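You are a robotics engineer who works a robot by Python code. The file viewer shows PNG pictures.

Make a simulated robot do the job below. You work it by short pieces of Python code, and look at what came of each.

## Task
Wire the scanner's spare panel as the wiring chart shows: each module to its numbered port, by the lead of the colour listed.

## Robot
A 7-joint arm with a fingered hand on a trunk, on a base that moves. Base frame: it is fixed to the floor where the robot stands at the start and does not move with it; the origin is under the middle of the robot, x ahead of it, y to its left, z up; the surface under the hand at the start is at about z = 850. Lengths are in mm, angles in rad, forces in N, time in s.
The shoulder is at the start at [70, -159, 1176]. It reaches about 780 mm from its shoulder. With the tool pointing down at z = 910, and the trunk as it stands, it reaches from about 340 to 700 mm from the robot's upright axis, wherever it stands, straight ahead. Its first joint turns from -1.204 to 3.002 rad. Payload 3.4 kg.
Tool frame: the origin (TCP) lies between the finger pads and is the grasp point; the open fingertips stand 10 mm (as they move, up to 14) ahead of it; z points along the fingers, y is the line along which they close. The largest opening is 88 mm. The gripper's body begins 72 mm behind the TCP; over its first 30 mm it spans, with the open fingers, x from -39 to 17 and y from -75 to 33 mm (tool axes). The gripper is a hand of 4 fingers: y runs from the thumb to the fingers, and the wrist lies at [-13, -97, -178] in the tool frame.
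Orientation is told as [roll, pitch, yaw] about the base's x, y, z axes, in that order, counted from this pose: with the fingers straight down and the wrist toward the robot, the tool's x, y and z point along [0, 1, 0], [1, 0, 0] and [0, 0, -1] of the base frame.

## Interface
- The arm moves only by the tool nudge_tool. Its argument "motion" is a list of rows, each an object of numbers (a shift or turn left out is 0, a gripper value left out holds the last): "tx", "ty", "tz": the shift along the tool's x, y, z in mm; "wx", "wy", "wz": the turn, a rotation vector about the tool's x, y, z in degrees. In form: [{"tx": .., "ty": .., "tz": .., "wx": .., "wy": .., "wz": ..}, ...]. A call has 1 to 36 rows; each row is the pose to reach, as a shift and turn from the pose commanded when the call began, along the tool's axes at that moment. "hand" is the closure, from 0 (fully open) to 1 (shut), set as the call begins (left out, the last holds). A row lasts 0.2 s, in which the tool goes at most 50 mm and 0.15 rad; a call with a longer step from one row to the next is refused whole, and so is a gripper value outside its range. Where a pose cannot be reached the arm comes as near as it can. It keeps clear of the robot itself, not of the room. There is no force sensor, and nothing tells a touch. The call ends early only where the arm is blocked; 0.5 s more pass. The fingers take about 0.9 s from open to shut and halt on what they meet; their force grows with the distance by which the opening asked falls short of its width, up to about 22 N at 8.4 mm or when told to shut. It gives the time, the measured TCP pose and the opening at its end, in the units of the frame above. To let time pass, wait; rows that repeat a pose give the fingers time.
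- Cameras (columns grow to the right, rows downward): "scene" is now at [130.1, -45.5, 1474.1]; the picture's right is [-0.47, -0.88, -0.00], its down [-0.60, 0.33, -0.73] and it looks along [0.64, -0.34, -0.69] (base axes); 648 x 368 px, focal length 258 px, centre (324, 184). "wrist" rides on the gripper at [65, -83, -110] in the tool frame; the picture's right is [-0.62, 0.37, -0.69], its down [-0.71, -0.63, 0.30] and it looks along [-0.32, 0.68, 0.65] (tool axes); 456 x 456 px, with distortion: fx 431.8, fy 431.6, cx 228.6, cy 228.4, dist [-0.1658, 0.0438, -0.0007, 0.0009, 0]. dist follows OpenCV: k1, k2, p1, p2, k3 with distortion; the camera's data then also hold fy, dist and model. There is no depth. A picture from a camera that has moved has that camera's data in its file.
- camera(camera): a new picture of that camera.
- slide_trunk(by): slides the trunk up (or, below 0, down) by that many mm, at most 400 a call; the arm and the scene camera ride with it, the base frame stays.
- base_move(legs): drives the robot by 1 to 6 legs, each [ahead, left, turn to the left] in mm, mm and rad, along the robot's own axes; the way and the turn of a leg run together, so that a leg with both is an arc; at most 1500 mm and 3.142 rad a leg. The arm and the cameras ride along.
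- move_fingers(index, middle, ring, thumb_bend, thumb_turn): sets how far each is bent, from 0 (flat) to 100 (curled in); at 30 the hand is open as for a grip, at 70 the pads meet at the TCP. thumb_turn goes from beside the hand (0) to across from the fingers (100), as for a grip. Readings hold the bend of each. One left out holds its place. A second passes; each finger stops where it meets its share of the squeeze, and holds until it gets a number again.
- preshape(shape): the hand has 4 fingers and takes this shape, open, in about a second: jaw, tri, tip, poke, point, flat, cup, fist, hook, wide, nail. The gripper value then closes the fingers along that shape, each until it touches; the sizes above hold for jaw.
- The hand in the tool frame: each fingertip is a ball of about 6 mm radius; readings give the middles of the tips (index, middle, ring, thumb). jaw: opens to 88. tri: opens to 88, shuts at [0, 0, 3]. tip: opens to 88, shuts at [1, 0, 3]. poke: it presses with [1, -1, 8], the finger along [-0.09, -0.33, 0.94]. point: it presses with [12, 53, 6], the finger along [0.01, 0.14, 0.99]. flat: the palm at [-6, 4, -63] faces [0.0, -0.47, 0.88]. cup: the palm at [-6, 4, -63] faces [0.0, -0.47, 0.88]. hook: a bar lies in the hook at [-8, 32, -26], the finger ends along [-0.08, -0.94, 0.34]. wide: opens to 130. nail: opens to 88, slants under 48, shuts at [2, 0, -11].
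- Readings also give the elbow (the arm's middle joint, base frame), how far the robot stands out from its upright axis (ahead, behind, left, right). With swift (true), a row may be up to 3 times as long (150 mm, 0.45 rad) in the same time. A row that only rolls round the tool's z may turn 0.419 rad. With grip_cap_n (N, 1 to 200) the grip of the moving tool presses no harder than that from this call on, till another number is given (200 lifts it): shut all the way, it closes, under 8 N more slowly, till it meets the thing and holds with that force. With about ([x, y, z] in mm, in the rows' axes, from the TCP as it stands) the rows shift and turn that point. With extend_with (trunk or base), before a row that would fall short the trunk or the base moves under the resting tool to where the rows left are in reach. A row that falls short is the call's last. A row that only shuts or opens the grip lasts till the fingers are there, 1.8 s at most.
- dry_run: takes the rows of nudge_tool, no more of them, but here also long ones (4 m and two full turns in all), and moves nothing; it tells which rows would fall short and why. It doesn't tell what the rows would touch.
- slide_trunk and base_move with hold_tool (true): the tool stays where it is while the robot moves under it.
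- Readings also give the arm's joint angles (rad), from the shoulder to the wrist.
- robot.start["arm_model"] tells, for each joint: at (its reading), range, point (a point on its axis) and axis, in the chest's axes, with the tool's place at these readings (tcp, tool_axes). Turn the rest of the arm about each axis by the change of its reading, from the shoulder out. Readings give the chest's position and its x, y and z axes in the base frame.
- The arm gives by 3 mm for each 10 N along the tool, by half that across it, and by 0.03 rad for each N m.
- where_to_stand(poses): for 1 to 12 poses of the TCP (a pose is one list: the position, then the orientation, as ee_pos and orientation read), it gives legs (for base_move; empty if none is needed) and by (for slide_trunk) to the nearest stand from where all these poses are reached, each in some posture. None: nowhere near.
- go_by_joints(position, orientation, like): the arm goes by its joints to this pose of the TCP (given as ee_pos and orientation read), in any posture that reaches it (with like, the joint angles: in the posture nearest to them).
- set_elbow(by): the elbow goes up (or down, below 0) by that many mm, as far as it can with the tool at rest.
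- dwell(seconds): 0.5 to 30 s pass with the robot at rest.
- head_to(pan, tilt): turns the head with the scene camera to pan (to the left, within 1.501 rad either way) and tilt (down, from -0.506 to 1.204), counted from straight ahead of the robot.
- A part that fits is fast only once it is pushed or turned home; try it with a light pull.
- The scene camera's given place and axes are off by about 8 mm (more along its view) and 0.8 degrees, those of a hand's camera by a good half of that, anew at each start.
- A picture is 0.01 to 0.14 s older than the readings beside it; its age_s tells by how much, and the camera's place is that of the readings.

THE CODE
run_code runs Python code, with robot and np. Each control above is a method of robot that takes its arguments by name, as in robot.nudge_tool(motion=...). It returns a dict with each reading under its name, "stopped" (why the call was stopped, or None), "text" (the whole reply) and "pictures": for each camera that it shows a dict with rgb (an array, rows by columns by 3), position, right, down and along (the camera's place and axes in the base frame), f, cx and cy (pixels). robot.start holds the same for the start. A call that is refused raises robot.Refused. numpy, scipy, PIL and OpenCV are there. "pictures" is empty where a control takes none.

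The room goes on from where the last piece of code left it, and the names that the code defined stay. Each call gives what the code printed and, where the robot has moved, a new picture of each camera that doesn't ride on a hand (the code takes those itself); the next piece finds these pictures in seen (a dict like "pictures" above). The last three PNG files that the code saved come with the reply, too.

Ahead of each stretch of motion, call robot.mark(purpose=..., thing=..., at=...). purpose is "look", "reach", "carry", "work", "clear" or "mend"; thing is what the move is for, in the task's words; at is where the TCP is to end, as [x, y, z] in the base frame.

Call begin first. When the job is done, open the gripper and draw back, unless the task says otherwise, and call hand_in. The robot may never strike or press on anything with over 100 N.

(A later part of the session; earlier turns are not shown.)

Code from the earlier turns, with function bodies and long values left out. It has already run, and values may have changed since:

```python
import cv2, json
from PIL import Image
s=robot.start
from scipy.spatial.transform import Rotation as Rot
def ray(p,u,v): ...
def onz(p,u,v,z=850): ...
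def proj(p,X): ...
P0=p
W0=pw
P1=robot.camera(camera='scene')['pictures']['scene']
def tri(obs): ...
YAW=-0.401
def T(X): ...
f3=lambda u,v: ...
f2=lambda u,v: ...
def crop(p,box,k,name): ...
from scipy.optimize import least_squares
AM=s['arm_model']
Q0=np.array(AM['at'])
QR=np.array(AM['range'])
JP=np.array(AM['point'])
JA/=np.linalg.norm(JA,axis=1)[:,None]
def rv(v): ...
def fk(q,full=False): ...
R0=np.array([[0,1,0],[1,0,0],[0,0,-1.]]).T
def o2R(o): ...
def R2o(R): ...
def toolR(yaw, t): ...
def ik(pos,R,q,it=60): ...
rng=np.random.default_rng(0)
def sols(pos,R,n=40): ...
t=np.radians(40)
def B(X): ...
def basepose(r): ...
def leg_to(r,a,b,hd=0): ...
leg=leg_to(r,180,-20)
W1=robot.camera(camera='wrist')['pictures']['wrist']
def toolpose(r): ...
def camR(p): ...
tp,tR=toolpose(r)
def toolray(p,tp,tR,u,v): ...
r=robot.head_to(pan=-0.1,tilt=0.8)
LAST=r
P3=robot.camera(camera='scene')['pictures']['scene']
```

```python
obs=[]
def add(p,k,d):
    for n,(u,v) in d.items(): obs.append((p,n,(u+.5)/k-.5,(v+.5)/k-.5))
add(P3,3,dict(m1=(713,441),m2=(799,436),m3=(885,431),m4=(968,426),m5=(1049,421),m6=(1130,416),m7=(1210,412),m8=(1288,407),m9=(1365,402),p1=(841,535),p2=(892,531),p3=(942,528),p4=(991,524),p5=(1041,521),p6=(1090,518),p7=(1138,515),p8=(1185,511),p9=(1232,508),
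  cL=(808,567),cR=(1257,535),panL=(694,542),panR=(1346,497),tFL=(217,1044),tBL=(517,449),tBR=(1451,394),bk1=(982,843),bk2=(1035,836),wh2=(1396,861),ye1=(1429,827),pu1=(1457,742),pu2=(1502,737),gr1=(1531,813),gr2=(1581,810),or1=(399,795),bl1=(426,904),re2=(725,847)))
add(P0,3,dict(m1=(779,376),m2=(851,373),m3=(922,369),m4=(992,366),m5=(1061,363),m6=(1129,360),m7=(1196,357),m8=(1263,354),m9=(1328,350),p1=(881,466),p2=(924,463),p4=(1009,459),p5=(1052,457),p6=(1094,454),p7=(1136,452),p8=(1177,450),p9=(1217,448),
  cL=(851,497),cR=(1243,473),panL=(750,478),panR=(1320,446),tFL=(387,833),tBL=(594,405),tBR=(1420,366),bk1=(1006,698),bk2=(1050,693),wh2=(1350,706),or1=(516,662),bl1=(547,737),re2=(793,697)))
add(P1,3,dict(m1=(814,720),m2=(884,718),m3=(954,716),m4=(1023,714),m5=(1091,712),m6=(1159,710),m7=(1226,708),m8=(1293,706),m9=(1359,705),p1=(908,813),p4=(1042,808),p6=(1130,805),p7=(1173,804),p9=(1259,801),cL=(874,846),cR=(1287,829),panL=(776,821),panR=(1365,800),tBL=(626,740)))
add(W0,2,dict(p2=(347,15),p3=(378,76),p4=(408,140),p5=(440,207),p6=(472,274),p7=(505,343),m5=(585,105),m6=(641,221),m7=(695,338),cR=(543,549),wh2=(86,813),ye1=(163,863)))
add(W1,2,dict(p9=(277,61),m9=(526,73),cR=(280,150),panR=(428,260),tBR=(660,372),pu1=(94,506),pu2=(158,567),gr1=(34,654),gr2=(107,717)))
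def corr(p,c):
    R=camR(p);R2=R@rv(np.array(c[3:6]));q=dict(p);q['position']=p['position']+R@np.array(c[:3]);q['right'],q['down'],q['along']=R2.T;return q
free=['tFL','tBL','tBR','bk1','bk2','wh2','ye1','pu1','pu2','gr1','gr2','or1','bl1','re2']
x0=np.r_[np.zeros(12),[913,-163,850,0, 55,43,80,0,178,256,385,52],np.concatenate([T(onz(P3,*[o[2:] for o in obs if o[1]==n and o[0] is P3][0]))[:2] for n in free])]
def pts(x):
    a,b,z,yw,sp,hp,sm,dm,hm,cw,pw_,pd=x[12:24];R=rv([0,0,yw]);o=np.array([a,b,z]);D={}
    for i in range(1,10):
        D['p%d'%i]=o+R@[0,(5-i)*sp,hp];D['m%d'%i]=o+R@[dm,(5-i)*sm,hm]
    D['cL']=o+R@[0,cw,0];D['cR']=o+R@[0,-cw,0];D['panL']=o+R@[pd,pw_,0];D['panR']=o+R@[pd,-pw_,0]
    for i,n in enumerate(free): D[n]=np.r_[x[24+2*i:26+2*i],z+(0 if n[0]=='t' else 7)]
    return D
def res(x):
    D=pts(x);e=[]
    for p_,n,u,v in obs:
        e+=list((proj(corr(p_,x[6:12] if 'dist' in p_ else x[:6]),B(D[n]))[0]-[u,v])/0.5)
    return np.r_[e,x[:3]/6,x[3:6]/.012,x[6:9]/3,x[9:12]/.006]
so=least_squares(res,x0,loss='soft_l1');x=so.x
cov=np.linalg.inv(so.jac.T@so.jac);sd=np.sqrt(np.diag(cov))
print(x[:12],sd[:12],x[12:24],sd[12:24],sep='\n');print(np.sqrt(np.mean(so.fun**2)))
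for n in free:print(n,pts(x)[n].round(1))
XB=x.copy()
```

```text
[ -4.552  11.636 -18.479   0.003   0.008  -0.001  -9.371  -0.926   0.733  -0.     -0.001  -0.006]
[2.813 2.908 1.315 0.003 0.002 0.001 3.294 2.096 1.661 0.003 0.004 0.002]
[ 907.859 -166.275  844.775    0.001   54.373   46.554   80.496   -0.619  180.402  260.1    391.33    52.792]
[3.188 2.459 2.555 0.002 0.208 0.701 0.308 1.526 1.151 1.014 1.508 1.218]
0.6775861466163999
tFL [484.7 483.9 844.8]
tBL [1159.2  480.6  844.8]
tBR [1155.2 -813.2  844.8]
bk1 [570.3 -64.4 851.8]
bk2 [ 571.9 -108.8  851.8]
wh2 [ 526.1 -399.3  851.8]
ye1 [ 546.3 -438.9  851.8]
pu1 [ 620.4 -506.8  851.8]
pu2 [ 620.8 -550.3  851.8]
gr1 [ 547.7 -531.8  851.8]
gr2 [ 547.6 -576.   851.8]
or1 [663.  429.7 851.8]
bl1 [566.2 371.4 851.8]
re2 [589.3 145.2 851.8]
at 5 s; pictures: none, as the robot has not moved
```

```python
TILT=np.radians(40)
def simpath(q,p0,p1,y0,y1,n=40,t=TILT):
    qs=[q]
    for k in range(1,n+1):
        u=k/n
        pos=np.array(p0)*(1-u)+np.array(p1)*u+np.array([0,0,60*np.sin(np.pi*u)])
        q,e=ik(pos,toolR(y0+(y1-y0)*u,t),q);qs.append(q)
        if e>2e-3:return np.array(qs),False
    return np.array(qs),True
pk=np.array([390,-45,852-1176.])
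S=sols(pk,toolR(np.pi,TILT),60);S.sort(key=lambda q:q[2])
for q in S:
    qs,ok=simpath(q,pk,[700,-310,892-1176],np.pi,0)
    print(q.round(2),'->',qs[-1].round(2),ok,'marg',round(np.minimum(qs-QR[:,0],QR[:,1]-qs).min(),2),'maxstep',np.abs(np.diff(qs,axis=0)).max().round(2),'elbow',fk(q,True)[2][3].round())
```

```text
[ 1.76 -0.37 -0.44  1.33  1.19 -1.54 -1.98] -> [ 1.63 -0.23 -0.73  0.97  2.83  0.29 -0.71] True marg 0.03 maxstep 0.17 elbow [335. -67.  24.]
[ 1.76 -0.37 -0.44  1.33  1.19 -1.54 -1.98] -> [ 1.63 -0.23 -0.73  0.97  2.83  0.29 -0.71] True marg 0.03 maxstep 0.17 elbow [335. -67.  24.]
[ 1.76 -0.37 -0.44  1.33 -1.96  1.54  1.16] -> [ 1.56 -0.3  -0.93  0.97  0.18 -0.28  2.11] True marg 0.03 maxstep 0.13 elbow [335. -67.  24.]
[ 1.77 -0.34 -0.39  1.33 -2.    1.51  1.17] -> [ 1.55 -0.3  -0.95  0.97  0.24 -0.28  2.07] True marg 0.06 maxstep 0.13 elbow [337. -74.  29.]
[ 1.82 -0.21 -0.22  1.33 -2.18  1.4   1.24] -> [ 1.51 -0.33 -1.04  0.97  0.45 -0.3   1.93] True marg 0.06 maxstep 0.14 elbow [ 343. -104.   40.]
[ 1.83  0.03  0.09  1.33  0.61 -1.23 -1.73] -> [ 1.63 -0.23 -0.73  0.97  2.83  0.29 -0.71] True marg 0.03 maxstep 0.27 elbow [ 347. -163.   45.]
[ 1.83  0.04  0.09  1.33  0.6  -1.23 -1.73] -> [ 1.63 -0.23 -0.73  0.97  2.83  0.29 -0.71] True marg 0.03 maxstep 0.27 elbow [ 347. -164.   45.]
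[ 1.79  0.21  0.32  1.33 -2.83  1.15  1.58] -> [ 1.43  0.58  1.24  0.97 -2.45 -1.08  2.67] True marg 0.03 maxstep 0.19 elbow [ 344. -207.   35.]
[ 1.67  0.43  0.68  1.33 -0.13 -1.13 -1.3 ] -> [ 1.62  0.47  0.76  0.97  0.99  0.93 -0.32] True marg 0.79 maxstep 0.13 elbow [ 332. -258.    3.]
[ 1.64  0.46  0.73  1.33 -0.18 -1.14 -1.27] -> [ 1.65  0.45  0.69  0.97  1.04  0.91 -0.3 ] True marg 0.79 maxstep 0.13 elbow [ 330. -263.   -2.]
[1.58 0.51 0.85 1.33 2.83 1.15 1.96] -> [2.06 1.02 0.52 1.72 2.83 0.05 2.97] False marg 0.03 maxstep 0.07 elbow [ 324. -275.  -15.]
[1.58 0.51 0.85 1.33 2.83 1.15 1.96] -> [2.06 1.02 0.52 1.72 2.83 0.05 2.97] False marg 0.03 maxstep 0.07 elbow [ 324. -275.  -15.]
[1.58 0.51 0.85 1.33 2.83 1.15 1.96] -> [2.06 1.02 0.52 1.72 2.83 0.05 2.97] False marg 0.03 maxstep 0.07 elbow [ 324. -275.  -15.]
[1.58 0.51 0.85 1.33 2.83 1.15 1.96] -> [2.06 1.02 0.52 1.72 2.83 0.05 2.97] False marg 0.03 maxstep 0.07 elbow [ 324. -275.  -15.]
[1.58 0.51 0.85 1.33 2.83 1.15 1.96] -> [2.06 1.02 0.52 1.72 2.83 0.05 2.97] False marg 0.03 maxstep 0.07 elbow [ 324. -275.  -15.]
[1.58 0.51 0.85 1.33 2.83 1.15 1.96] -> [2.06 1.02 0.52 1.72 2.83 0.05 2.97] False marg 0.03 maxstep 0.07 elbow [ 324. -275.  -15.]
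[ 1.48  0.58  1.04  1.33 -0.49 -1.2  -1.08] -> [ 1.77  0.13  0.02  0.97  1.6   0.59 -0.18] True marg 0.52 maxstep 0.21 elbow [ 315. -289.  -37.]
[ 1.22  0.65  1.46  1.33 -0.82 -1.32 -0.91] -> [ 1.34  0.6   1.43  0.97 -2.57 -1.12  2.6 ] True marg 0.22 maxstep 0.32 elbow [ 295. -302.  -84.]
[ 1.06  0.64  1.71  1.33 -1.   -1.42 -0.83] -> [ 1.16  0.59  1.8   0.97 -2.78 -1.19  2.47] True marg 0.08 maxstep 0.22 elbow [ 282. -302. -112.]
[ 0.98  0.63  1.85  1.33 -1.09 -1.48 -0.79] -> [ 1.12  0.58  1.88  0.97 -2.83 -1.2   2.44] True marg 0.03 maxstep 0.19 elbow [ 275. -299. -128.]
[ 0.93  0.62  1.93  1.33 -1.15 -1.51 -0.78] -> [ 1.12  0.58  1.88  0.97 -2.83 -1.2   2.44] True marg 0.03 maxstep 0.18 elbow [ 271. -297. -137.]
[ 0.9   0.6   1.99  1.33 -1.18 -1.54 -0.77] -> [ 1.12  0.58  1.88  0.97 -2.83 -1.2   2.44] True marg 0.03 maxstep 0.17 elbow [ 269. -294. -143.]
[ 0.77  0.54  2.22  1.33 -1.34 -1.66 -0.73] -> [ 0.78  0.83  2.3   1.5  -2.83 -1.05  2.01] False marg 0.03 maxstep 0.19 elbow [ 257. -281. -169.]
[ 0.71  0.5   2.32  1.33 -1.42 -1.72 -0.72] -> [ 0.78  0.83  2.3   1.5  -2.83 -1.05  2.01] False marg 0.03 maxstep 0.19 elbow [ 252. -273. -180.]
[ 0.71  0.5   2.32  1.33 -1.42 -1.72 -0.72] -> [ 0.78  0.83  2.3   1.5  -2.83 -1.05  2.01] False marg 0.03 maxstep 0.19 elbow [ 251. -273. -180.]
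[0.64 0.43 2.46 1.33 1.6  1.8  2.43] -> [0.6  0.89 2.51 1.56 1.82 1.15 2.97] False marg 0.03 maxstep 0.07 elbow [ 244. -258. -195.]
[0.64 0.43 2.48 1.33 1.6  1.81 2.43] -> [0.6  0.89 2.51 1.56 1.82 1.15 2.97] False marg 0.03 maxstep 0.07 elbow [ 244. -257. -197.]
[0.63 0.42 2.48 1.33 1.59 1.81 2.43] -> [0.6  0.89 2.51 1.56 1.82 1.15 2.97] False marg 0.03 maxstep 0.07 elbow [ 243. -256. -197.]
[0.61 0.39 2.54 1.33 1.54 1.85 2.43] -> [0.6  0.89 2.51 1.56 1.82 1.15 2.97] False marg 0.03 maxstep 0.07 elbow [ 241. -250. -202.]
at 5 s; pictures: none, as the robot has not moved
```

```python
def chest(r): return np.array(r['chest position']),np.array(r['chest axes']).T
def ik_w(r,pos,R,q):
    c,C=chest(r);return ik(C.T@(pos-c),C.T@R,q)
QPICK=np.array([1.67,0.43,0.68,1.33,-0.13,-1.13,-1.3])
pos=B([575,-64,1000]);R=toolR(YAW+np.pi,TILT)
q,e=ik_w(LAST,pos,R,QPICK);print(q,e)
c,C=chest(LAST);qa=np.array(LAST['joint angles'])
for u in np.linspace(0,1,9):
    p_,R_,pp,_=fk(qa+(q-qa)*u,True);print(T(c+C@p_).round(),T(c+C@pp[5]).round())
robot.mark(purpose='reach',thing='black lead, first plug',at=B([570,-64,853]).tolist())
r=robot.go_by_joints(position=pos.tolist(),orientation=R2o(R).tolist(),like=q.tolist());LAST=r
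print(r['text'])
LOG=[]
def snap(name=None,k=2):
    w=robot.camera(camera='wrist')['pictures']['wrist'];w['r']=LAST;LOG.append(w)
    if name: crop(w,(0,0,456,456),k,name)
    return w
W2=snap('a.png')
tp,tR=toolpose(r);print(tR.T@(W2['position']-tp));print((tR.T@camR(W2)).T)
```

```text
[ 2.039  0.522  0.694  1.532 -0.085 -1.26  -1.089] 7.011976380169927e-05
[ 507. -538. 1144.] [ 411. -551. 1322.]
[ 606. -546. 1108.] [ 487. -529. 1271.]
[ 678. -534. 1068.] [ 551. -492. 1220.]
[ 718. -501. 1019.] [ 602. -441. 1174.]
[ 727. -444.  965.] [ 640. -383. 1138.]
[ 708. -360.  919.] [ 666. -320. 1114.]
[ 669. -254.  902.] [ 683. -260. 1104.]
[ 621. -147.  929.] [ 694. -205. 1110.]
[ 575.  -64. 1000.] [ 699. -161. 1128.]
t: 11.1
ee_pos: [504.8, -282.9, 1000.1]
orientation: [0.695, 0.002, 1.167]
finger_gap: 85.9
shape: nail
bend: [31.0, 93.0, 95.0, 30.0, 97.0]
fingertips: [[-0.5, 47.7, 2.2], [-8.2, -3.3, -39.0], [-20.5, -6.6, -47.3], [-0.5, -49.5, 1.4]]
joint angles: [2.039, 0.531, 0.709, 1.541, -0.099, -1.251, -1.073]
elbow: [325.9, -469.7, 1269.6]
trunk travel left (down, up): [-799.0, 41.0]
robot x, y, heading: [155.4, -94.1, -0.397]
stands out: [567.0, 241.0, 264.0, 362.0]
chest position: [157.1, -91.1, 1174.9]
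chest axes: [[0.9216, -0.3881, -0.0008], [0.3881, 0.9216, 0.001], [0.0003, -0.0012, 1.0]]
head pan, tilt: [-0.101, 0.799]
[  63.058  -82.418 -109.567]
[[-0.621  0.367 -0.693]
 [-0.713 -0.631  0.304]
 [-0.326  0.683  0.654]]
at 11 s; pictures: scene, a.png
```

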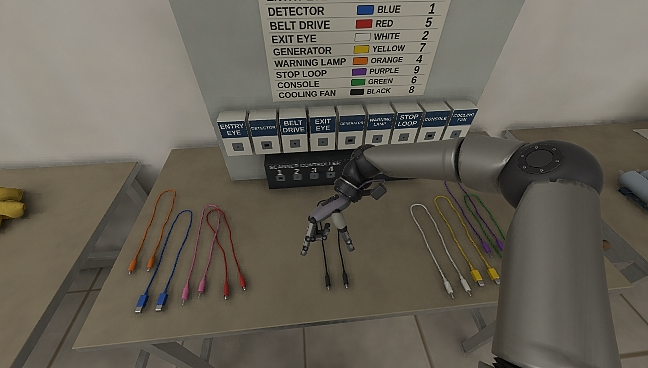

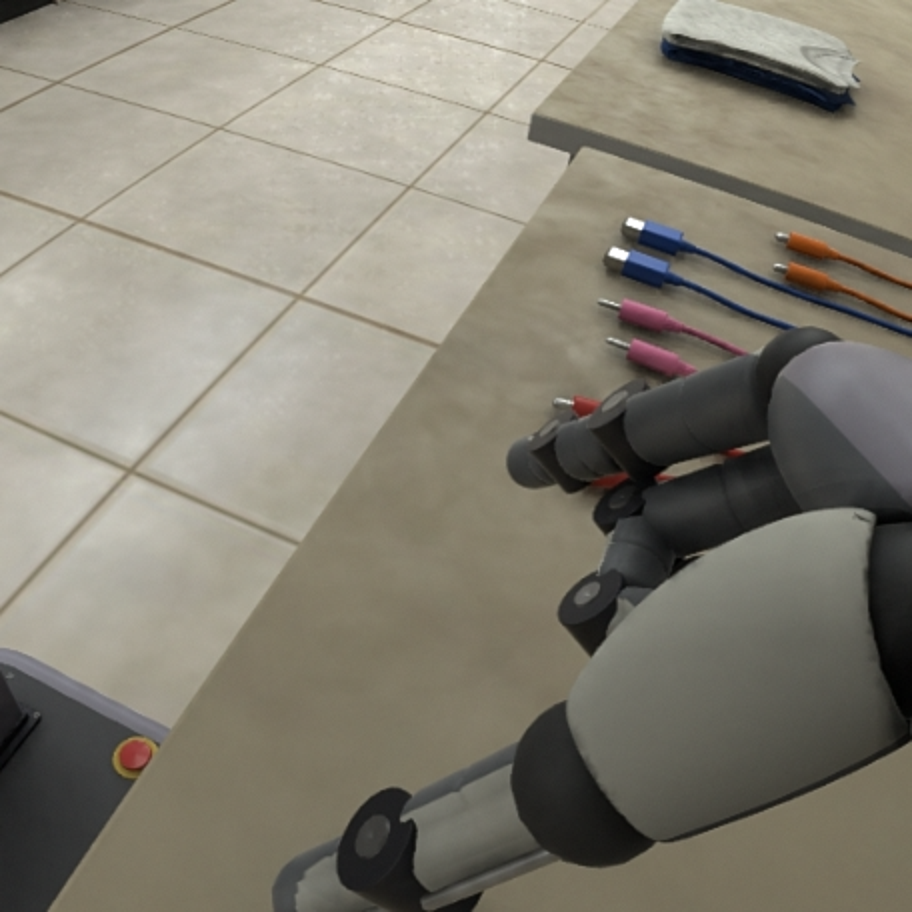

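```python
from scipy.spatial.transform import Slerp
def rows_for(poses,ref):
    p0,R0_=ref;rows=[]
    for p_,R_ in poses:
        d=R0_.T@(p_-p0);w=np.degrees(Rot.from_matrix(R0_.T@R_).as_rotvec())
        rows.append(dict(tx=float(d[0]),ty=float(d[1]),tz=float(d[2]),wx=float(w[0]),wy=float(w[1]),wz=float(w[2])))
    return rows
def timed(fn,vmax=35,wmax=0.11,nmin=2,ease=True):
    # fn(u)->(pos,R), u in 0..1 ; resample by effort with ease in/out
    us=np.linspace(0,1,201);ps=[fn(u) for u in us]
    c=np.r_[0,np.cumsum([max(np.linalg.norm(ps[i+1][0]-ps[i][0])/vmax,Rot.from_matrix(ps[i][1].T@ps[i+1][1]).magnitude()/wmax,1e-9) for i in range(200)])]
    L=c[-1];n=max(nmin,int(np.ceil(L+(2 if ease else 0))))
    w=np.ones(n)
    if ease and n>=3:
        w[0]=.45;w[-1]=.3
        if n>=5: w[1]=.85;w[-2]=.65
    sN=np.cumsum(w)/w.sum()*L
    return [fn(np.interp(x,c,us)) for x in sN]
def bez(P,u):
    P=[np.array(p_,float) for p_ in P]
    while len(P)>1:P=[P[i]*(1-u)+P[i+1]*u for i in range(len(P)-1)]
    return P[0]
def run(poses,ref=None,**kw):
    global LAST
    ref=ref or toolpose(LAST)
    r=robot.nudge_tool(motion=rows_for(poses,ref),**kw);LAST=r
    if r['stopped']:print('STOPPED',r['stopped'],r['text'])
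    return r
def goto(pos,R,via=[],vmax=35,wmax=.11,nmin=2,**kw):
    p0,Ra=toolpose(LAST);sl=Slerp([0,1],Rot.from_matrix([Ra,R]))
    return run(timed(lambda u:(bez([p0,*via,pos],u),sl(u).as_matrix()),vmax,wmax,nmin),**kw)
def st():
    r=LAST;print('t',r['t'],'T',T(r['ee_pos']).round(1),'ori',r['orientation'],'gap',r['finger_gap'],'tips',r['fingertips'][0],r['fingertips'][3],'q',r['joint angles'])
crop(seen['scene'],(280,130,420,270),6,'b.png')
G=B([570,-64,853]);R=toolR(YAW+np.pi,TILT)
r=goto(G-R[:,2]*75,R,hand=0.6);print(r['text'],r['pictures'].keys())
W3=snap('a.png')
tp,tR=toolpose(r);print(tR.T@(W3['position']-tp));print((tR.T@camR(W3)).T)
```

```text
t: 12.6
ee_pos: [544.8, -301.2, 908.7]
orientation: [0.703, -0.002, 1.176]
finger_gap: 32.9
shape: nail
bend: [66.0, 93.0, 95.0, 43.0, 100.0]
fingertips: [[1.1, 20.5, -11.0], [-7.7, -3.0, -40.3], [-19.8, -5.8, -47.0], [1.3, -23.1, -11.9]]
joint angles: [1.724, 0.374, 0.723, 1.147, -0.096, -1.328, -1.223]
elbow: [374.7, -445.3, 1195.4]
joints allow a turn about the tool's z of: [1.571, -0.698]
trunk travel left (down, up): [-799.0, 41.0]
robot x, y, heading: [155.4, -94.1, -0.397]
stands out: [615.0, 241.0, 264.0, 320.0]
chest position: [157.3, -91.1, 1174.9]
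chest axes: [[0.9216, -0.3881, -0.001], [0.3881, 0.9216, 0.001], [0.0006, -0.0013, 1.0]]
head pan, tilt: [-0.101, 0.799] dict_keys([])
[  64.316  -81.066 -109.032]
[[-0.619  0.368 -0.693]
 [-0.714 -0.631  0.303]
 [-0.326  0.683  0.654]]
at 13 s; pictures: scene, b.png, a.png
```

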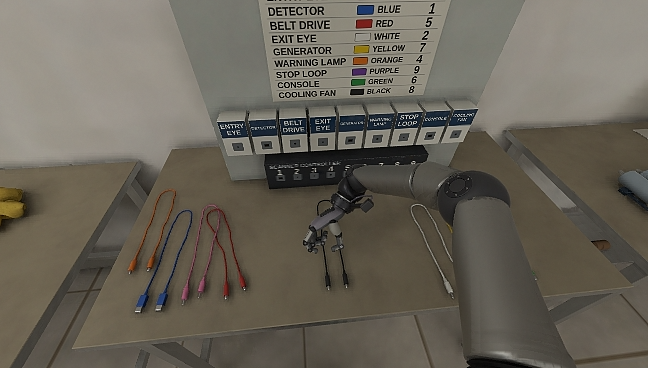

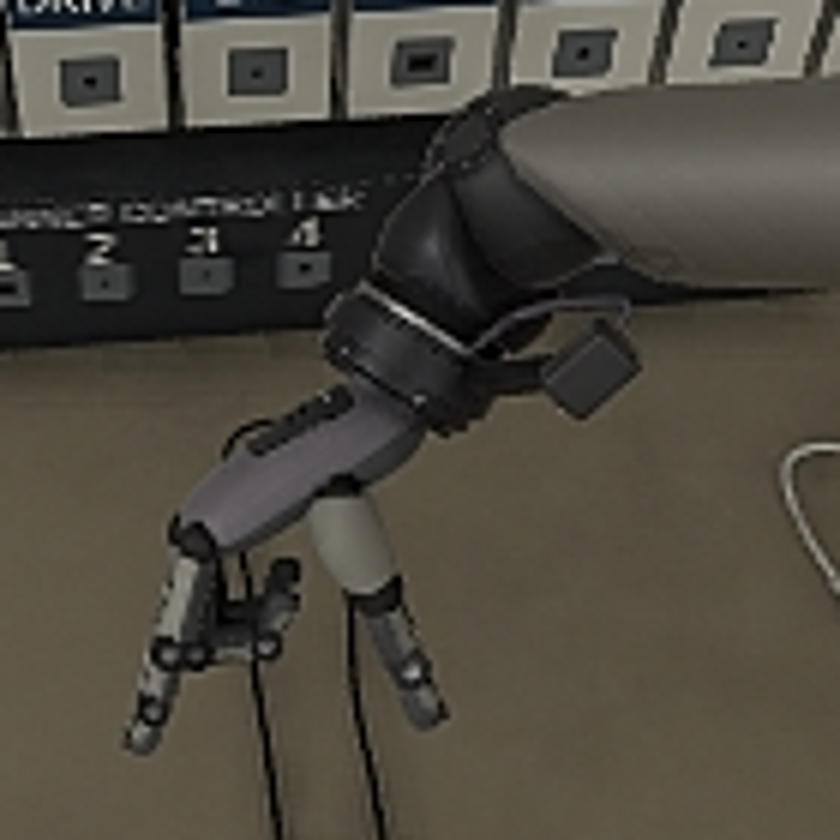

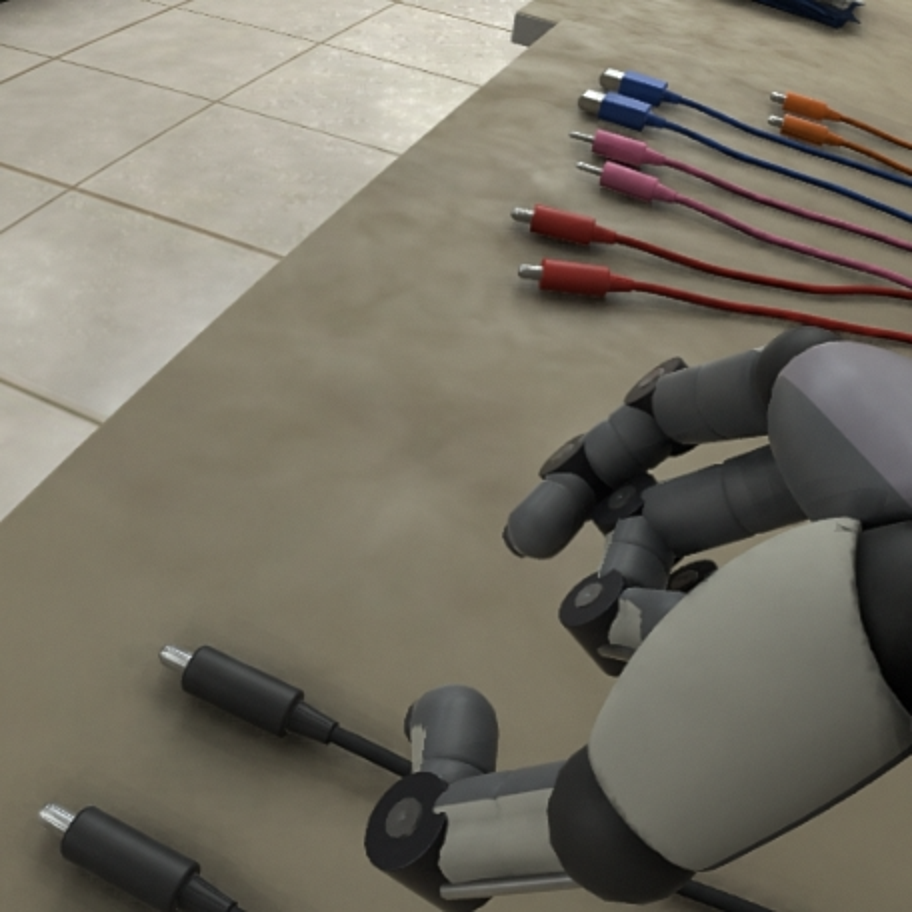

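```python
Mn=np.mean([toolpose(rr)[1].T@camR(w_) for rr,w_ in [(s,W0),(W2['r'],W2),(W3['r'],W3)]],0)
U,_,Vt=np.linalg.svd(Mn);MR=U@Vt;MP=np.array([65,-83,-110.])
def orth(M):
    U,_,Vt=np.linalg.svd(M);return U@Vt
def camtool(w):
    R=orth(camR(w))@MR.T;return w['position']-R@MP,R
add(W2,2,dict(bl1=(662,237),bl2=(646,267),pk1=(644,315),pk2=(652,358),or1=(812,246),or2=(811,278),tFL=(585,147)))
add(W3,2,dict(bl1=(645,88),bl2=(626,111),pk1=(620,148),pk2=(629,182),re1=(563,225),re2=(576,278),or1=(806,105),or2=(805,129),bk1=(242,690),bk2=(130,858),tFL=(563,19)))
add(P3,3,dict(or2=(453,787),bl2=(486,900),pk1=(555,880),pk2=(604,861),re1=(678,865)))
# fingertip ball outlines
def circ(w,c,r,a0,a1,k=1):
    g=cv2.GaussianBlur(w['rgb'].astype(np.float32),(0,0),.6);P=[]
    from scipy.ndimage import map_coordinates as mc
    for a in np.radians(np.linspace(a0,a1,30)):
        n=np.array([np.cos(a),np.sin(a)]);ss=np.arange(r-4,r+4,.1);xy=np.array(c)+ss[:,None]*n
        v=np.stack([mc(g[...,j],[xy[:,1],xy[:,0]],order=3) for j in range(3)],1)
        gr=np.linalg.norm(np.gradient(v,axis=0),axis=1);P.append(xy[gr.argmax()])
    return np.array(P)
crop(W3,(190,230,300,400),6,'a.png');crop(W0,(235,190,345,290),8,'b.png')
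free+=['or2','bl2','pk1','pk2','re1']
x0=np.r_[XB,np.concatenate([T(onz(P3,*[o[2:] for o in obs if o[1]==n and o[0] is P3][0]))[:2] for n in free[-5:]])]
so=least_squares(res,x0,loss='soft_l1');x=so.x
cov=np.linalg.inv(so.jac.T@so.jac);sd=np.sqrt(np.diag(cov))
print(x[:12],sd[:12],x[12:24],sd[12:24],sep='\n');print(np.sqrt(np.mean(so.fun**2)))
for n in free:print(n,pts(x)[n].round(1))
XB=x.copy()
for w_,ft in [(W0,s['fingertips']),(W3,W3['r']['fingertips'])]:
    tp,tR=camtool(w_);F=tp+np.array(ft)@tR.T
    print(proj(w_,F).round(1).tolist(),proj(corr(w_,x[6:12]),F).round(1).tolist(),sep='\n')
```

```text
[ -3.086  12.347 -17.761   0.005   0.004  -0.004  -6.143  -3.382   1.433   0.002  -0.003  -0.009]
[1.692 2.009 1.145 0.002 0.002 0.001 1.715 1.76  1.235 0.002 0.002 0.002]
[ 909.843 -164.096  844.796    0.006   54.415   47.629   80.276   -3.185  182.926  260.048  392.066   53.804]
[2.038 1.127 1.908 0.002 0.161 0.72  0.261 1.539 0.968 0.844 1.106 1.247]
0.9021929524019137
tFL [482.9 482.2 844.8]
tBL [1160.   484.1  844.8]
tBR [1161.8 -811.1  844.8]
bk1 [572.2 -64.4 851.8]
bk2 [ 572.5 -108.7  851.8]
wh2 [ 529.7 -398.8  851.8]
ye1 [ 550.1 -438.5  851.8]
pu1 [ 624.  -506.6  851.8]
pu2 [ 624.7 -550.3  851.8]
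gr1 [ 551.2 -532.1  851.8]
gr2 [ 551.3 -576.5  851.8]
or1 [662.  430.1 851.8]
bl1 [566.  371.1 851.8]
re2 [589.9 145.4 851.8]
or2 [664.8 386.  851.8]
bl2 [565.  326.1 851.8]
pk1 [574.8 275.7 851.8]
pk2 [587.7 240.9 851.8]
re1 [573.3 181.3 851.8]
[[249.1, 213.1], [265.7, 235.4], [291.4, 256.3], [143.6, 437.6]]
[[265.4, 222.0], [281.3, 244.3], [306.8, 265.6], [163.8, 451.7]]
[[253.8, 257.3], [318.9, 306.3], [358.1, 335.7], [207.0, 355.3]]
[[272.2, 268.0], [341.4, 320.2], [380.4, 350.1], [227.8, 368.6]]
at 13 s; pictures: a.png, b.png
```

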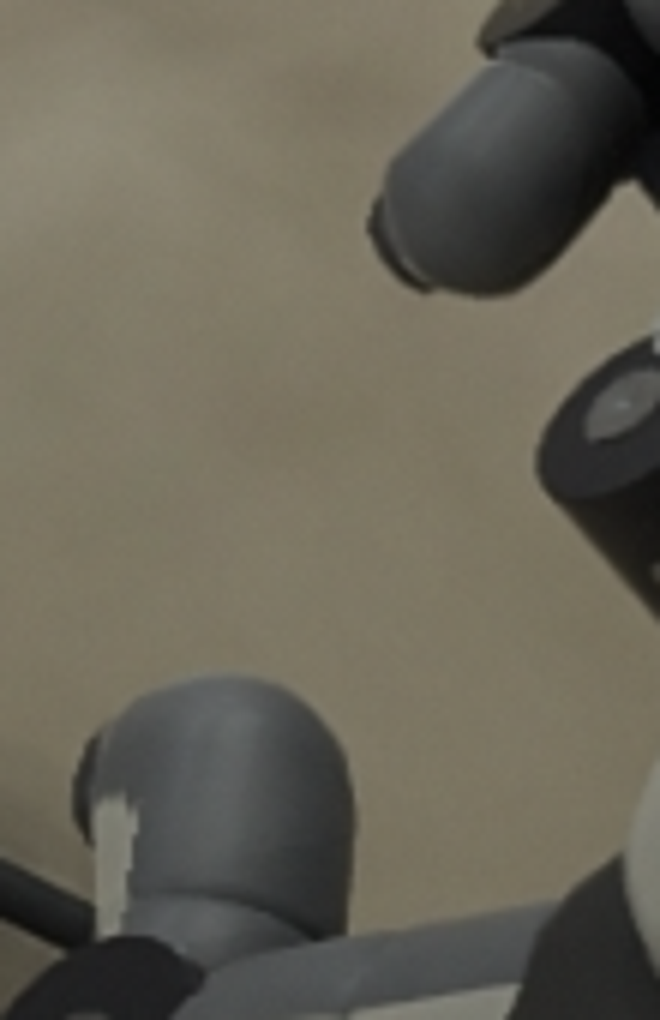

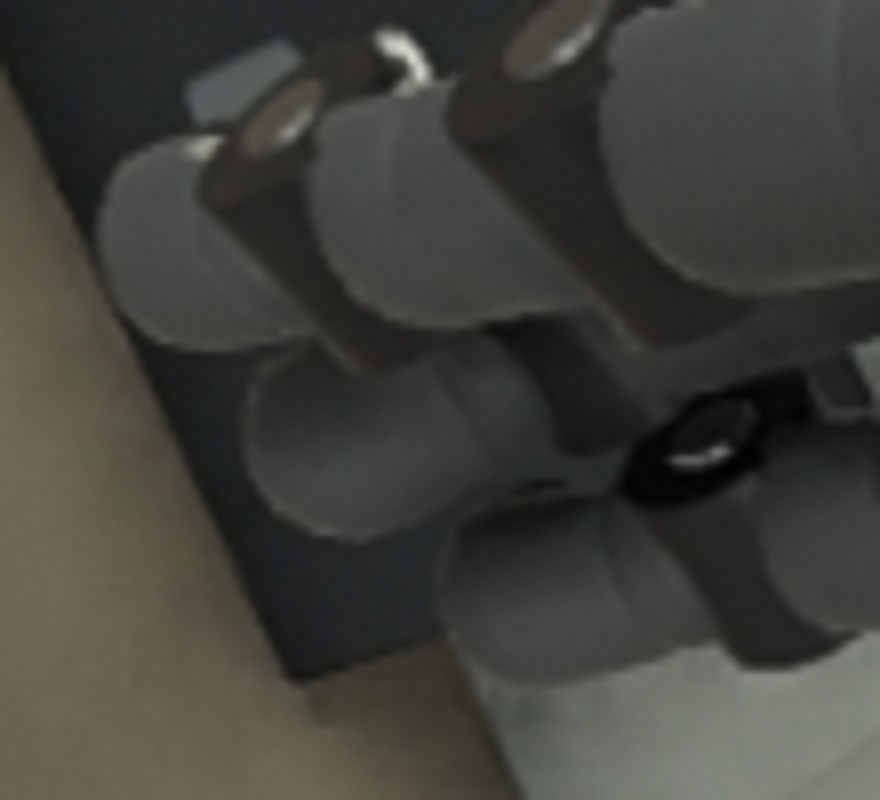

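```python
FT=[(W3,0,(269.2,262.8)),(W3,3,(227,363.7)),(W0,0,(260.4,220)),(W0,1,(278.3,244.1)),(W0,2,(302,262.4)),(W2,0,(266,230))]
W0['r']=s
def ftres(c):
    e=[]
    for w_,i,uv in FT:
        tp,tR=camtool(w_);e+=list((proj(corr(w_,c),tp+tR@np.array(w_['r']['fingertips'][i]))[0]-uv)/1.5)
    return np.array(e)
so=least_squares(lambda x:np.r_[res(x),ftres(x[6:12])],XB,loss='soft_l1');x=so.x
sd=np.sqrt(np.diag(np.linalg.inv(so.jac.T@so.jac)))
print(x[:12],sd[:12],x[12:24],sd[12:24],ftres(x[6:12])*1.5,sep='\n');XB=x.copy()
CW=x[6:12].copy();CS=x[:6].copy()
from scipy.ndimage import map_coordinates as mc
from scipy.spatial import ConvexHull
def frame_from_axis(d,roll=0):
    d=d/np.linalg.norm(d);y=np.cross([0,0,1.],d);y/=np.linalg.norm(y);z=np.cross(d,y)
    return np.stack([d,y,z],1)@rv([roll,0,0])
# plug frame: origin at centre of body's front face, x toward the tip
def cyl_pts(cam,o,F,x0,x1,r0,r1,n=14,ends=(True,True),rng_=(0.08,0.92)):
    """silhouette samples (pos, tangent, in plug frame), x0 rear < x1 front"""
    c=F.T@(cam-o);rho=np.hypot(c[1],c[2]);ph=np.arctan2(c[2],c[1]);out=[]
    k=(r1-r0)/(x1-x0);rc=r0+k*(c[0]-x0);da=np.arccos(np.clip(rc/rho,-1,1))
    for sg in (1,-1):
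        a=ph+sg*da;e=np.array([0,np.cos(a),np.sin(a)])
        for u in np.linspace(*rng_,n):
            out.append((np.array([x0+(x1-x0)*u,0,0])+e*(r0+(r1-r0)*u),np.array([1,0,0])+k*e))
    for on,xx,rr,sgn in ((ends[0],x0,r0,-1),(ends[1],x1,r1,1)):
        if not on:continue
        facing=(c[0]-xx)*sgn>0
        aa=np.linspace(ph+da+.25,ph+2*np.pi-da-.25,n) if facing else np.linspace(ph-da+.25,ph+da-.25,n)
        for a in aa: out.append((np.array([xx,rr*np.cos(a),rr*np.sin(a)]),np.array([0,-np.sin(a),np.cos(a)])))
    return out
def hull_of(p,o,F,x0,x1,r0,r1):
    a=np.linspace(0,2*np.pi,24,endpoint=False)
    P=np.r_[np.c_[np.full(24,x0),r0*np.cos(a),r0*np.sin(a)],np.c_[np.full(24,x1),r1*np.cos(a),r1*np.sin(a)]]
    return cv2.convexHull(proj(p,o+P@F.T).astype(np.float32))
def prep(w):
    if 'g' not in w:
        from scipy.ndimage import spline_filter
        g=cv2.GaussianBlur(w['rgb'].astype(np.float64),(0,0),.5)
        w['g']=[spline_filter(g[...,j],3) for j in range(3)]
    return w['g']
def search(w,uv,nn,rad,tang=1.0):
    g=prep(w);ss=np.arange(-rad-.5,rad+.501,.125);tt=np.c_[-nn[:,1],nn[:,0]];v=0
    for o in (-tang,0,tang):
        xy=uv[:,None,:]+ss[None,:,None]*nn[:,None,:]+o*tt[:,None,:]
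        v=v+np.stack([mc(g[j],[xy[...,1],xy[...,0]],order=3,prefilter=False,mode='nearest') for j in range(3)],-1)/3
    gr=np.linalg.norm(v[:,8:]-v[:,:-8],axis=-1);s2=ss[4:-4]
    sc=gr*np.exp(-.5*(s2/(rad*.9))**2)
    loc=np.zeros_like(gr,bool);loc[:,1:-1]=(gr[:,1:-1]>=gr[:,:-2])&(gr[:,1:-1]>=gr[:,2:])
    i=(sc*loc).argmax(1);ok=loc[np.arange(len(i)),i]
    H,Wd=g[0].shape;ok&=(uv[:,0]>3)&(uv[:,0]<Wd-4)&(uv[:,1]>3)&(uv[:,1]<H-4)
    return s2[i],gr[np.arange(len(i)),i]*ok
def overlay(w,sets,name,k=5,box=None,gain=1.0):
    allp=np.concatenate([s_[0] for s_ in sets])
    if box is None:
        box=[int(max(0,allp[:,0].min()-25)),int(max(0,allp[:,1].min()-25)),int(min(w['rgb'].shape[1],allp[:,0].max()+25)),int(min(w['rgb'].shape[0],allp[:,1].max()+25))]
    im=np.array(Image.fromarray(np.clip(w['rgb']*float(gain),0,255).astype(np.uint8)).crop(box).resize(((box[2]-box[0])*k,(box[3]-box[1])*k),Image.BICUBIC))
    for P,col in sets:
        for u,v in P: cv2.circle(im,(int(round(((u-box[0]+.5)*k-.5)*16)),int(round(((v-box[1]+.5)*k-.5)*16))),20,col,-1,cv2.LINE_AA,4)
    Image.fromarray(im).save(name)
crop(W3,(10,300,220,456),5,'a.png')
wc=corr(W3,CW)
for z in (849,852,855):
    print(z,[T(onz(wc,*f2(*uv),z)).round(1) for uv in [(161,653),(194,670),(292,714),(335,733),(248,667),(231,715)]])
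```

```text
[ -3.192  11.099 -17.913   0.005   0.005  -0.003  -4.99   -1.993   1.197   0.003  -0.003  -0.009]
[1.402 1.468 0.913 0.002 0.002 0.001 0.568 0.524 0.928 0.002 0.002 0.002]
[ 911.622 -165.197  844.553    0.005   54.492   48.171   80.415   -3.268  183.702  260.425  392.803   54.332]
[1.466 0.801 0.988 0.002 0.142 0.717 0.224 1.514 0.893 0.812 0.972 1.298]
[-0.558  1.664 -3.249  0.519  1.857 -0.875  0.048 -2.571  1.822  0.337  1.34   0.972]
849 [array([550.8, -64.4, 849. ]), array([560.3, -64.5, 849. ]), array([586.4, -63.6, 849. ]), array([597.4, -63.3, 849. ]), array([571.1, -57.7, 849. ]), array([574.2, -70.4, 849. ])]
852 [array([552.2, -65.7, 852. ]), array([561.5, -65.8, 852. ]), array([587.2, -65. , 852. ]), array([598.1, -64.7, 852. ]), array([572.1, -59.1, 852. ]), array([575.2, -71.7, 852. ])]
855 [array([553.5, -67.1, 855. ]), array([562.7, -67.2, 855. ]), array([588. , -66.3, 855. ]), array([598.7, -66. , 855. ]), array([573.2, -60.6, 855. ]), array([576.2, -72.9, 855. ])]
at 13 s; pictures: a.png
```

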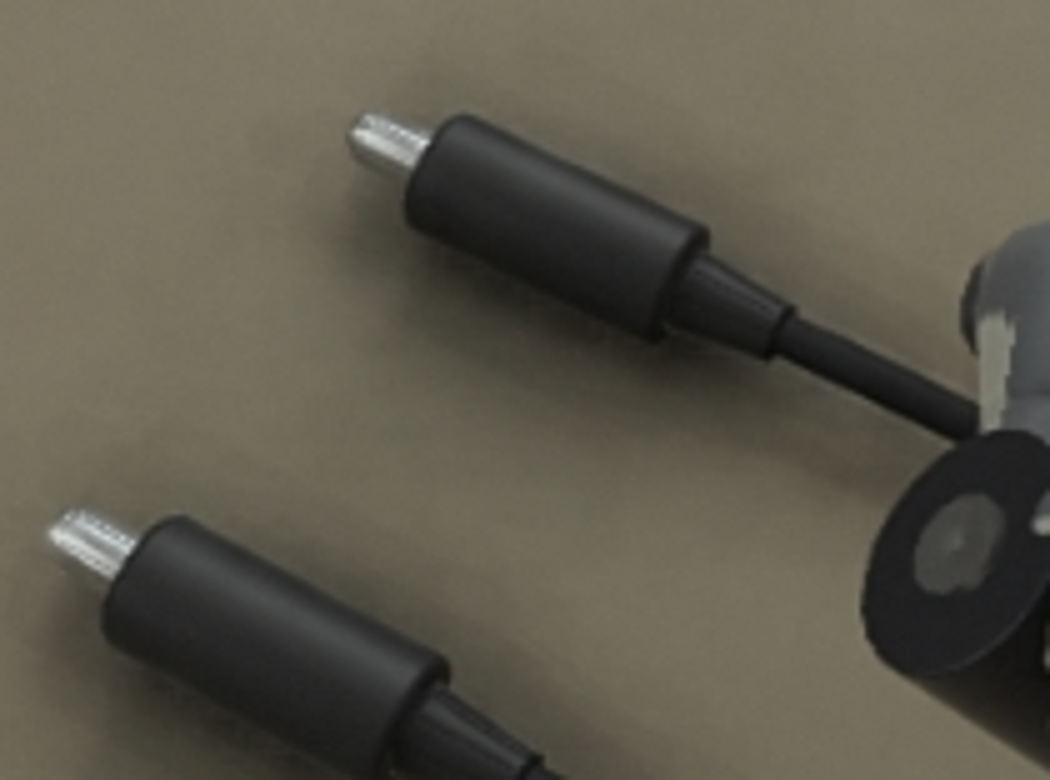

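```python
def cur():
    w=LOG[-1]
    if w['r'] is not LAST: w=snap()
    return camtool(w)
def goto(pos,R,via=[],vmax=35,wmax=.11,nmin=2,**kw):
    p0,Ra=cur();sl=Slerp([0,1],Rot.from_matrix([Ra,R]))
    return run(timed(lambda u:(bez([p0,*via,pos],u),sl(u).as_matrix()),vmax,wmax,nmin),ref=(p0,Ra),**kw)
GP=np.array([1.2,-1.0,-11.5])
R=toolR(YAW+np.pi+0.03,TILT);G=B([576.5,-65.4,852])
tgt=G-R@GP-R[:,2]*28
r=goto(tgt,R,vmax=25);st()
W4=snap('a.png');print(T(cur()[0]),T(tgt),Rot.from_matrix(R.T@cur()[1]).as_rotvec())
```

```text
t 14.2 T [585.7 -65.8 866.4] ori [0.695, -0.002, 1.192] gap 35.3 tips [0.7, 24.6, -11.2] [0.9, -24.7, -10.8] q [1.679, 0.407, 0.696, 1.267, -0.126, -1.197, -1.281]
[586.035 -63.628 865.539] [587.99  -64.055 863.868] [-0.005 -0.004  0.005]
at 14 s; pictures: scene, a.png
```

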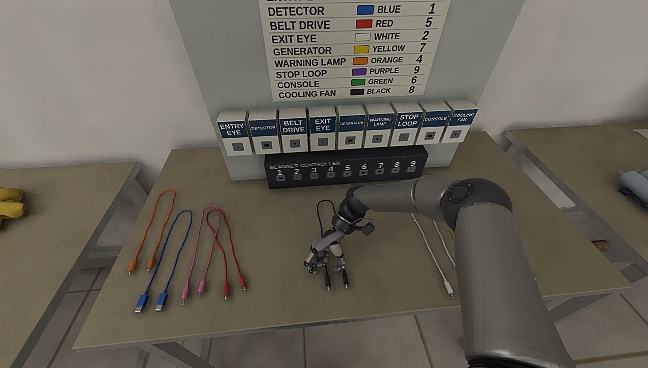

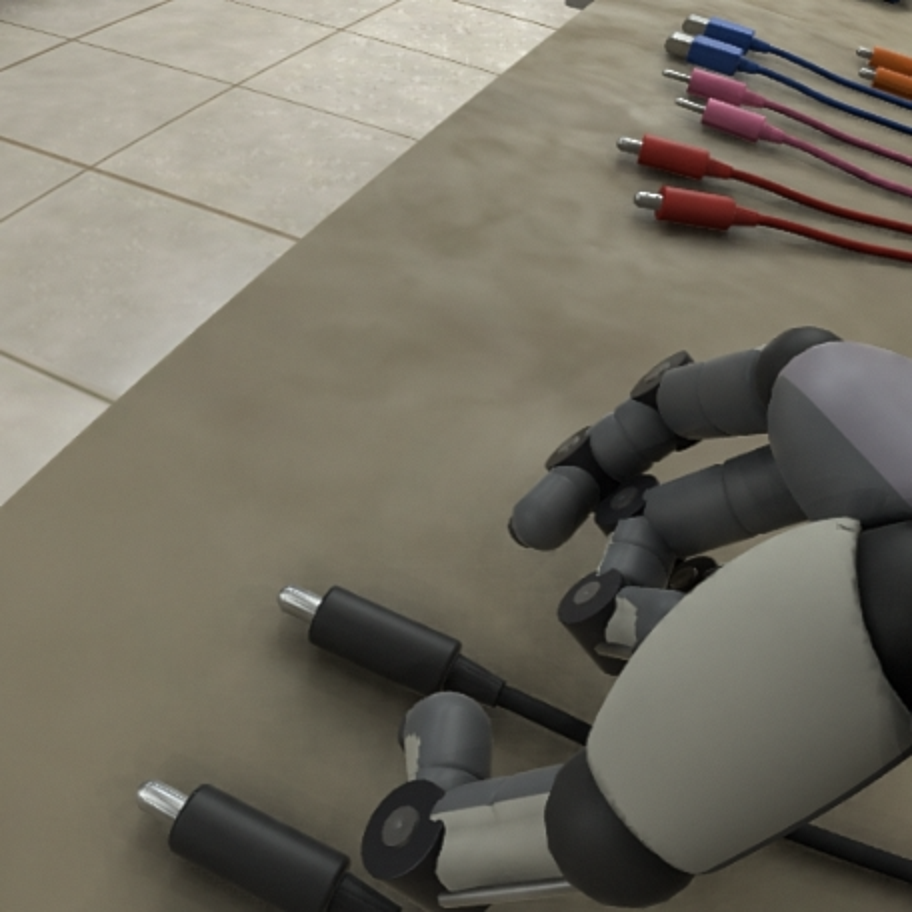

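```python
DIM={'barrel':dict(rb=6.4,lb=26,rp=2.75,lp=9.5,rs0=4.3,rs1=3.0,ls=11),'jack':dict(rb=6.8,lb=26,rp=1.75,lp=14,rs0=4.3,rs1=3.0,ls=11)}
def round_samples(p,o,F,D,mask=None,rear=True):
    cam=p['position']
    prim=[(-D['lb'],0,D['rb'],D['rb']),(0,D['lp']-1.2,D['rp'],D['rp']),(-D['lb']-D['ls'],-D['lb'],D['rs1'],D['rs0'])]
    H=[hull_of(p,o,F,*q_) for q_ in prim];S=[]
    for i,q_ in enumerate(prim):
        if i==2 and not rear: continue
        for P,Tn in cyl_pts(cam,o,F,*q_,n=[14,8,6][i],ends=[(rear,True),(False,False),(False,False)][i]):
            uv=proj(p,o+F@P)[0];ok=True
            for j in range(3):
                if j!=i and cv2.pointPolygonTest(H[j],(float(uv[0]),float(uv[1])),True)>-1.5 and not (i==0 and j==1 and (F.T@(cam-o))[0]<0): ok=False
            S.append((P,Tn,ok,[1,.6,.5][i]))
    # the pin's end
    c=F.T@(cam-o-F[:,0]*D['lp']);ph=np.arctan2(c[2],c[1])+(0 if c[0]<0 else np.pi);re_=D['rp']-1.0
    for a in ph+np.array([-.6,0,.6]): S.append((np.array([D['lp'],re_*np.cos(a),re_*np.sin(a)]),np.array([0,-np.sin(a),np.cos(a)]),True,.4))
    return S
def project_samples(p,o,F,S):
    P=np.array([q_[0] for q_ in S]);Tn=np.array([q_[1] for q_ in S])
    uv=proj(p,o+P@F.T);t2=proj(p,o+(P+.05*Tn)@F.T)-uv;t2/=np.linalg.norm(t2,axis=1)[:,None]
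    return uv,np.c_[-t2[:,1],t2[:,0]]
def edgefit(x0,views,prior,rads=(6,4,2.5,1.5,1.5),minG=4,sig=.35):
    """views: list of (picture, fn(x)->(cam,o,F,S), maskfn or None)"""
    x=np.array(x0,float)
    for rad in rads:
        tg=[]
        for w,fn,mk in views:
            p,o,F,S=fn(x);uv,nn=project_samples(p,o,F,S);d,g=search(w,uv,nn,rad)
            ok=np.array([q_[2] for q_ in S])&(g>minG)
            if mk is not None: ok&=mk(uv)
            tg.append((uv+nn*d[:,None],nn,ok,np.array([q_[3] for q_ in S])*np.minimum(1,g/15)**.5))
        def f(x):
            e=[]
            for (w,fn,mk),(t_,nn,ok,wt) in zip(views,tg):
                p,o,F,S=fn(x);uv=proj(p,o+np.array([q_[0] for q_ in S])@F.T)
                d=((uv-t_)*nn).sum(1)[ok]/max(sig,rad/6)
                e.append(np.sign(d)*np.sqrt(np.log1p(d*d/2)*2)*wt[ok])
            return np.r_[np.concatenate(e),prior(x)]
        so=least_squares(f,x,x_scale='jac',diff_step=None,max_nfev=15);x=so.x
    sd=np.sqrt(np.diag(np.linalg.pinv(so.jac.T@so.jac)));info=[]
    for (w,fn,mk),(t_,nn,ok,wt) in zip(views,tg):
        p,o,F,S=fn(x);uv=proj(p,o+np.array([q_[0] for q_ in S])@F.T);d=((uv-t_)*nn).sum(1)
        info.append(dict(uv=uv[ok],t=t_[ok],n=int(ok.sum()),med=float(np.median(np.abs(d[ok])))))
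    return x,sd,info
def dirv(yaw,pitch): return np.array([np.cos(yaw)*np.cos(pitch),np.sin(yaw)*np.cos(pitch),np.sin(pitch)])
def mk_view(w,i):
    def fn(x):
        D=dict(DIM['barrel']);D.update(rb=x[5],lb=x[6],rp=x[7],lp=x[8],rs0=x[9],rs1=x[10],ls=x[11])
        p=corr(w,CW);o=B(x[:3]);F=frame_from_axis(dirv(YAW+x[3],x[4]))
        return p,o,F,round_samples(p,o,F,D)
    return fn
x0=[561.5,-65.8,852,np.pi+.03,0,6.4,26,2.75,9.5,4.3,3,11]
thumb4=lambda uv:np.hypot(uv[:,0]-223,uv[:,1]-368)>27
x,sd,info=edgefit(x0,[(W3,mk_view(W3,0),None),(W4,mk_view(W4,1),thumb4)],lambda x:np.r_[(x-x0)/np.array([10,10,10,.2,.05,1,3,1,2,1,1,3])])
print(x,sd,[(i['n'],i['med']) for i in info],sep='\n')
overlay(W3,[(info[0]['uv'],(255,0,0))],'a.png',6);overlay(W4,[(info[1]['uv'],(255,0,0))],'b.png',6)
print(proj(corr(W4,CW),cur()[0]+np.array(LAST['fingertips'])@cur()[1].T))
```

```text
[563.027 -69.115 860.912   3.144  -0.009   5.54   26.43    1.895   8.462   3.468   2.537  10.635]
[0.094 0.184 0.338 0.009 0.017 0.024 0.092 0.054 0.239 0.231 0.306 2.902]
[(61, 0.12285741082555954), (59, 0.11127575896919167)]
[[273.162 257.459]
 [331.117 314.152]
 [380.987 347.763]
 [219.918 369.818]]
at 14 s; pictures: a.png, b.png
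```

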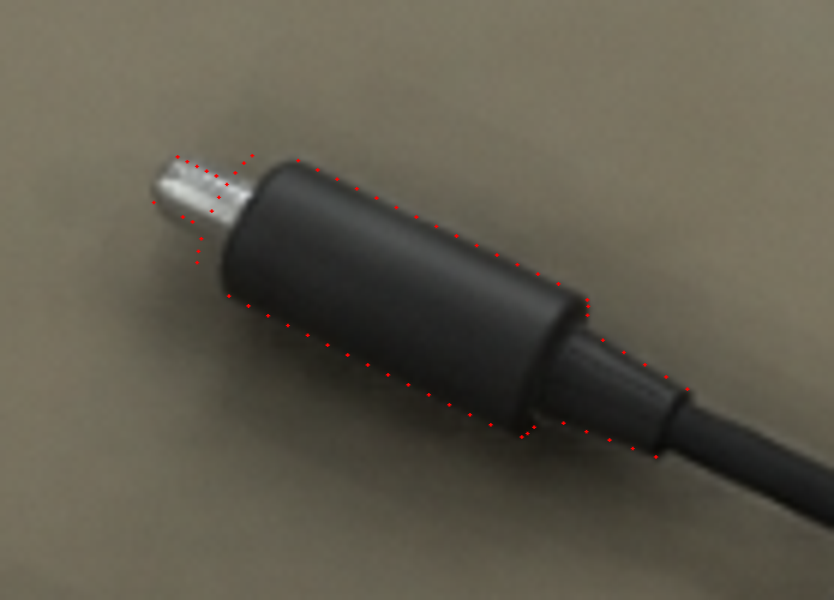

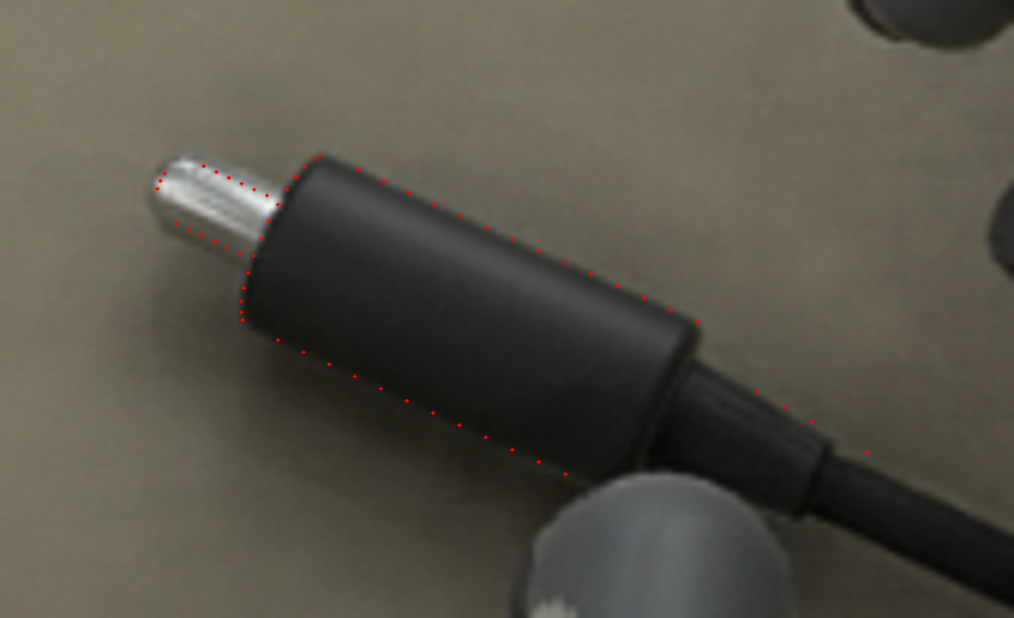

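```python
outs=[]
for w_,mk,nm,uv0 in [(W3,None,'a.png',(194,670)),(W4,thumb4,'b.png',(326,616))]:
    o=T(onz(corr(w_,CW),*f2(*uv0),851.5))
    x0=np.array([*o,np.pi+.03,0,6.1,26,2.75,9.5,4.0,2.8,11])
    x,sd,info=edgefit(x0,[(w_,mk_view(w_,0),mk)],lambda x:np.r_[(x-x0)/np.array([10,10,.01,.2,.001,1,3,.1,2,1,1,.1])],rads=(4,2.5,1.5,1.5))
    print(x,[(i['n'],i['med']) for i in info],T(corr(w_,CW)['position']),sep='\n')
    overlay(w_,[(info[0]['uv'],(255,0,0))],nm,6)
    print(T(toolpose(w_['r'])[0]),T(camtool(w_)[0]))
```

```text
[561.129 -64.926 851.5     3.148  -0.      5.852  25.778   2.776   8.542   3.753   2.672  11.   ]
[(65, 0.12070726677543497)]
[ 635.579 -145.627 1033.192]
[619.152 -64.649 908.7  ] [619.132 -62.758 907.477]
[560.118 -63.573 851.5     3.149  -0.      5.95   26.276   2.811   8.674   3.921   2.487  11.   ]
[(62, 0.08724099664800936)]
[ 602.841 -146.125  991.451]
[585.743 -65.78  866.4  ] [586.035 -63.628 865.539]
at 14 s; pictures: a.png, b.png
```

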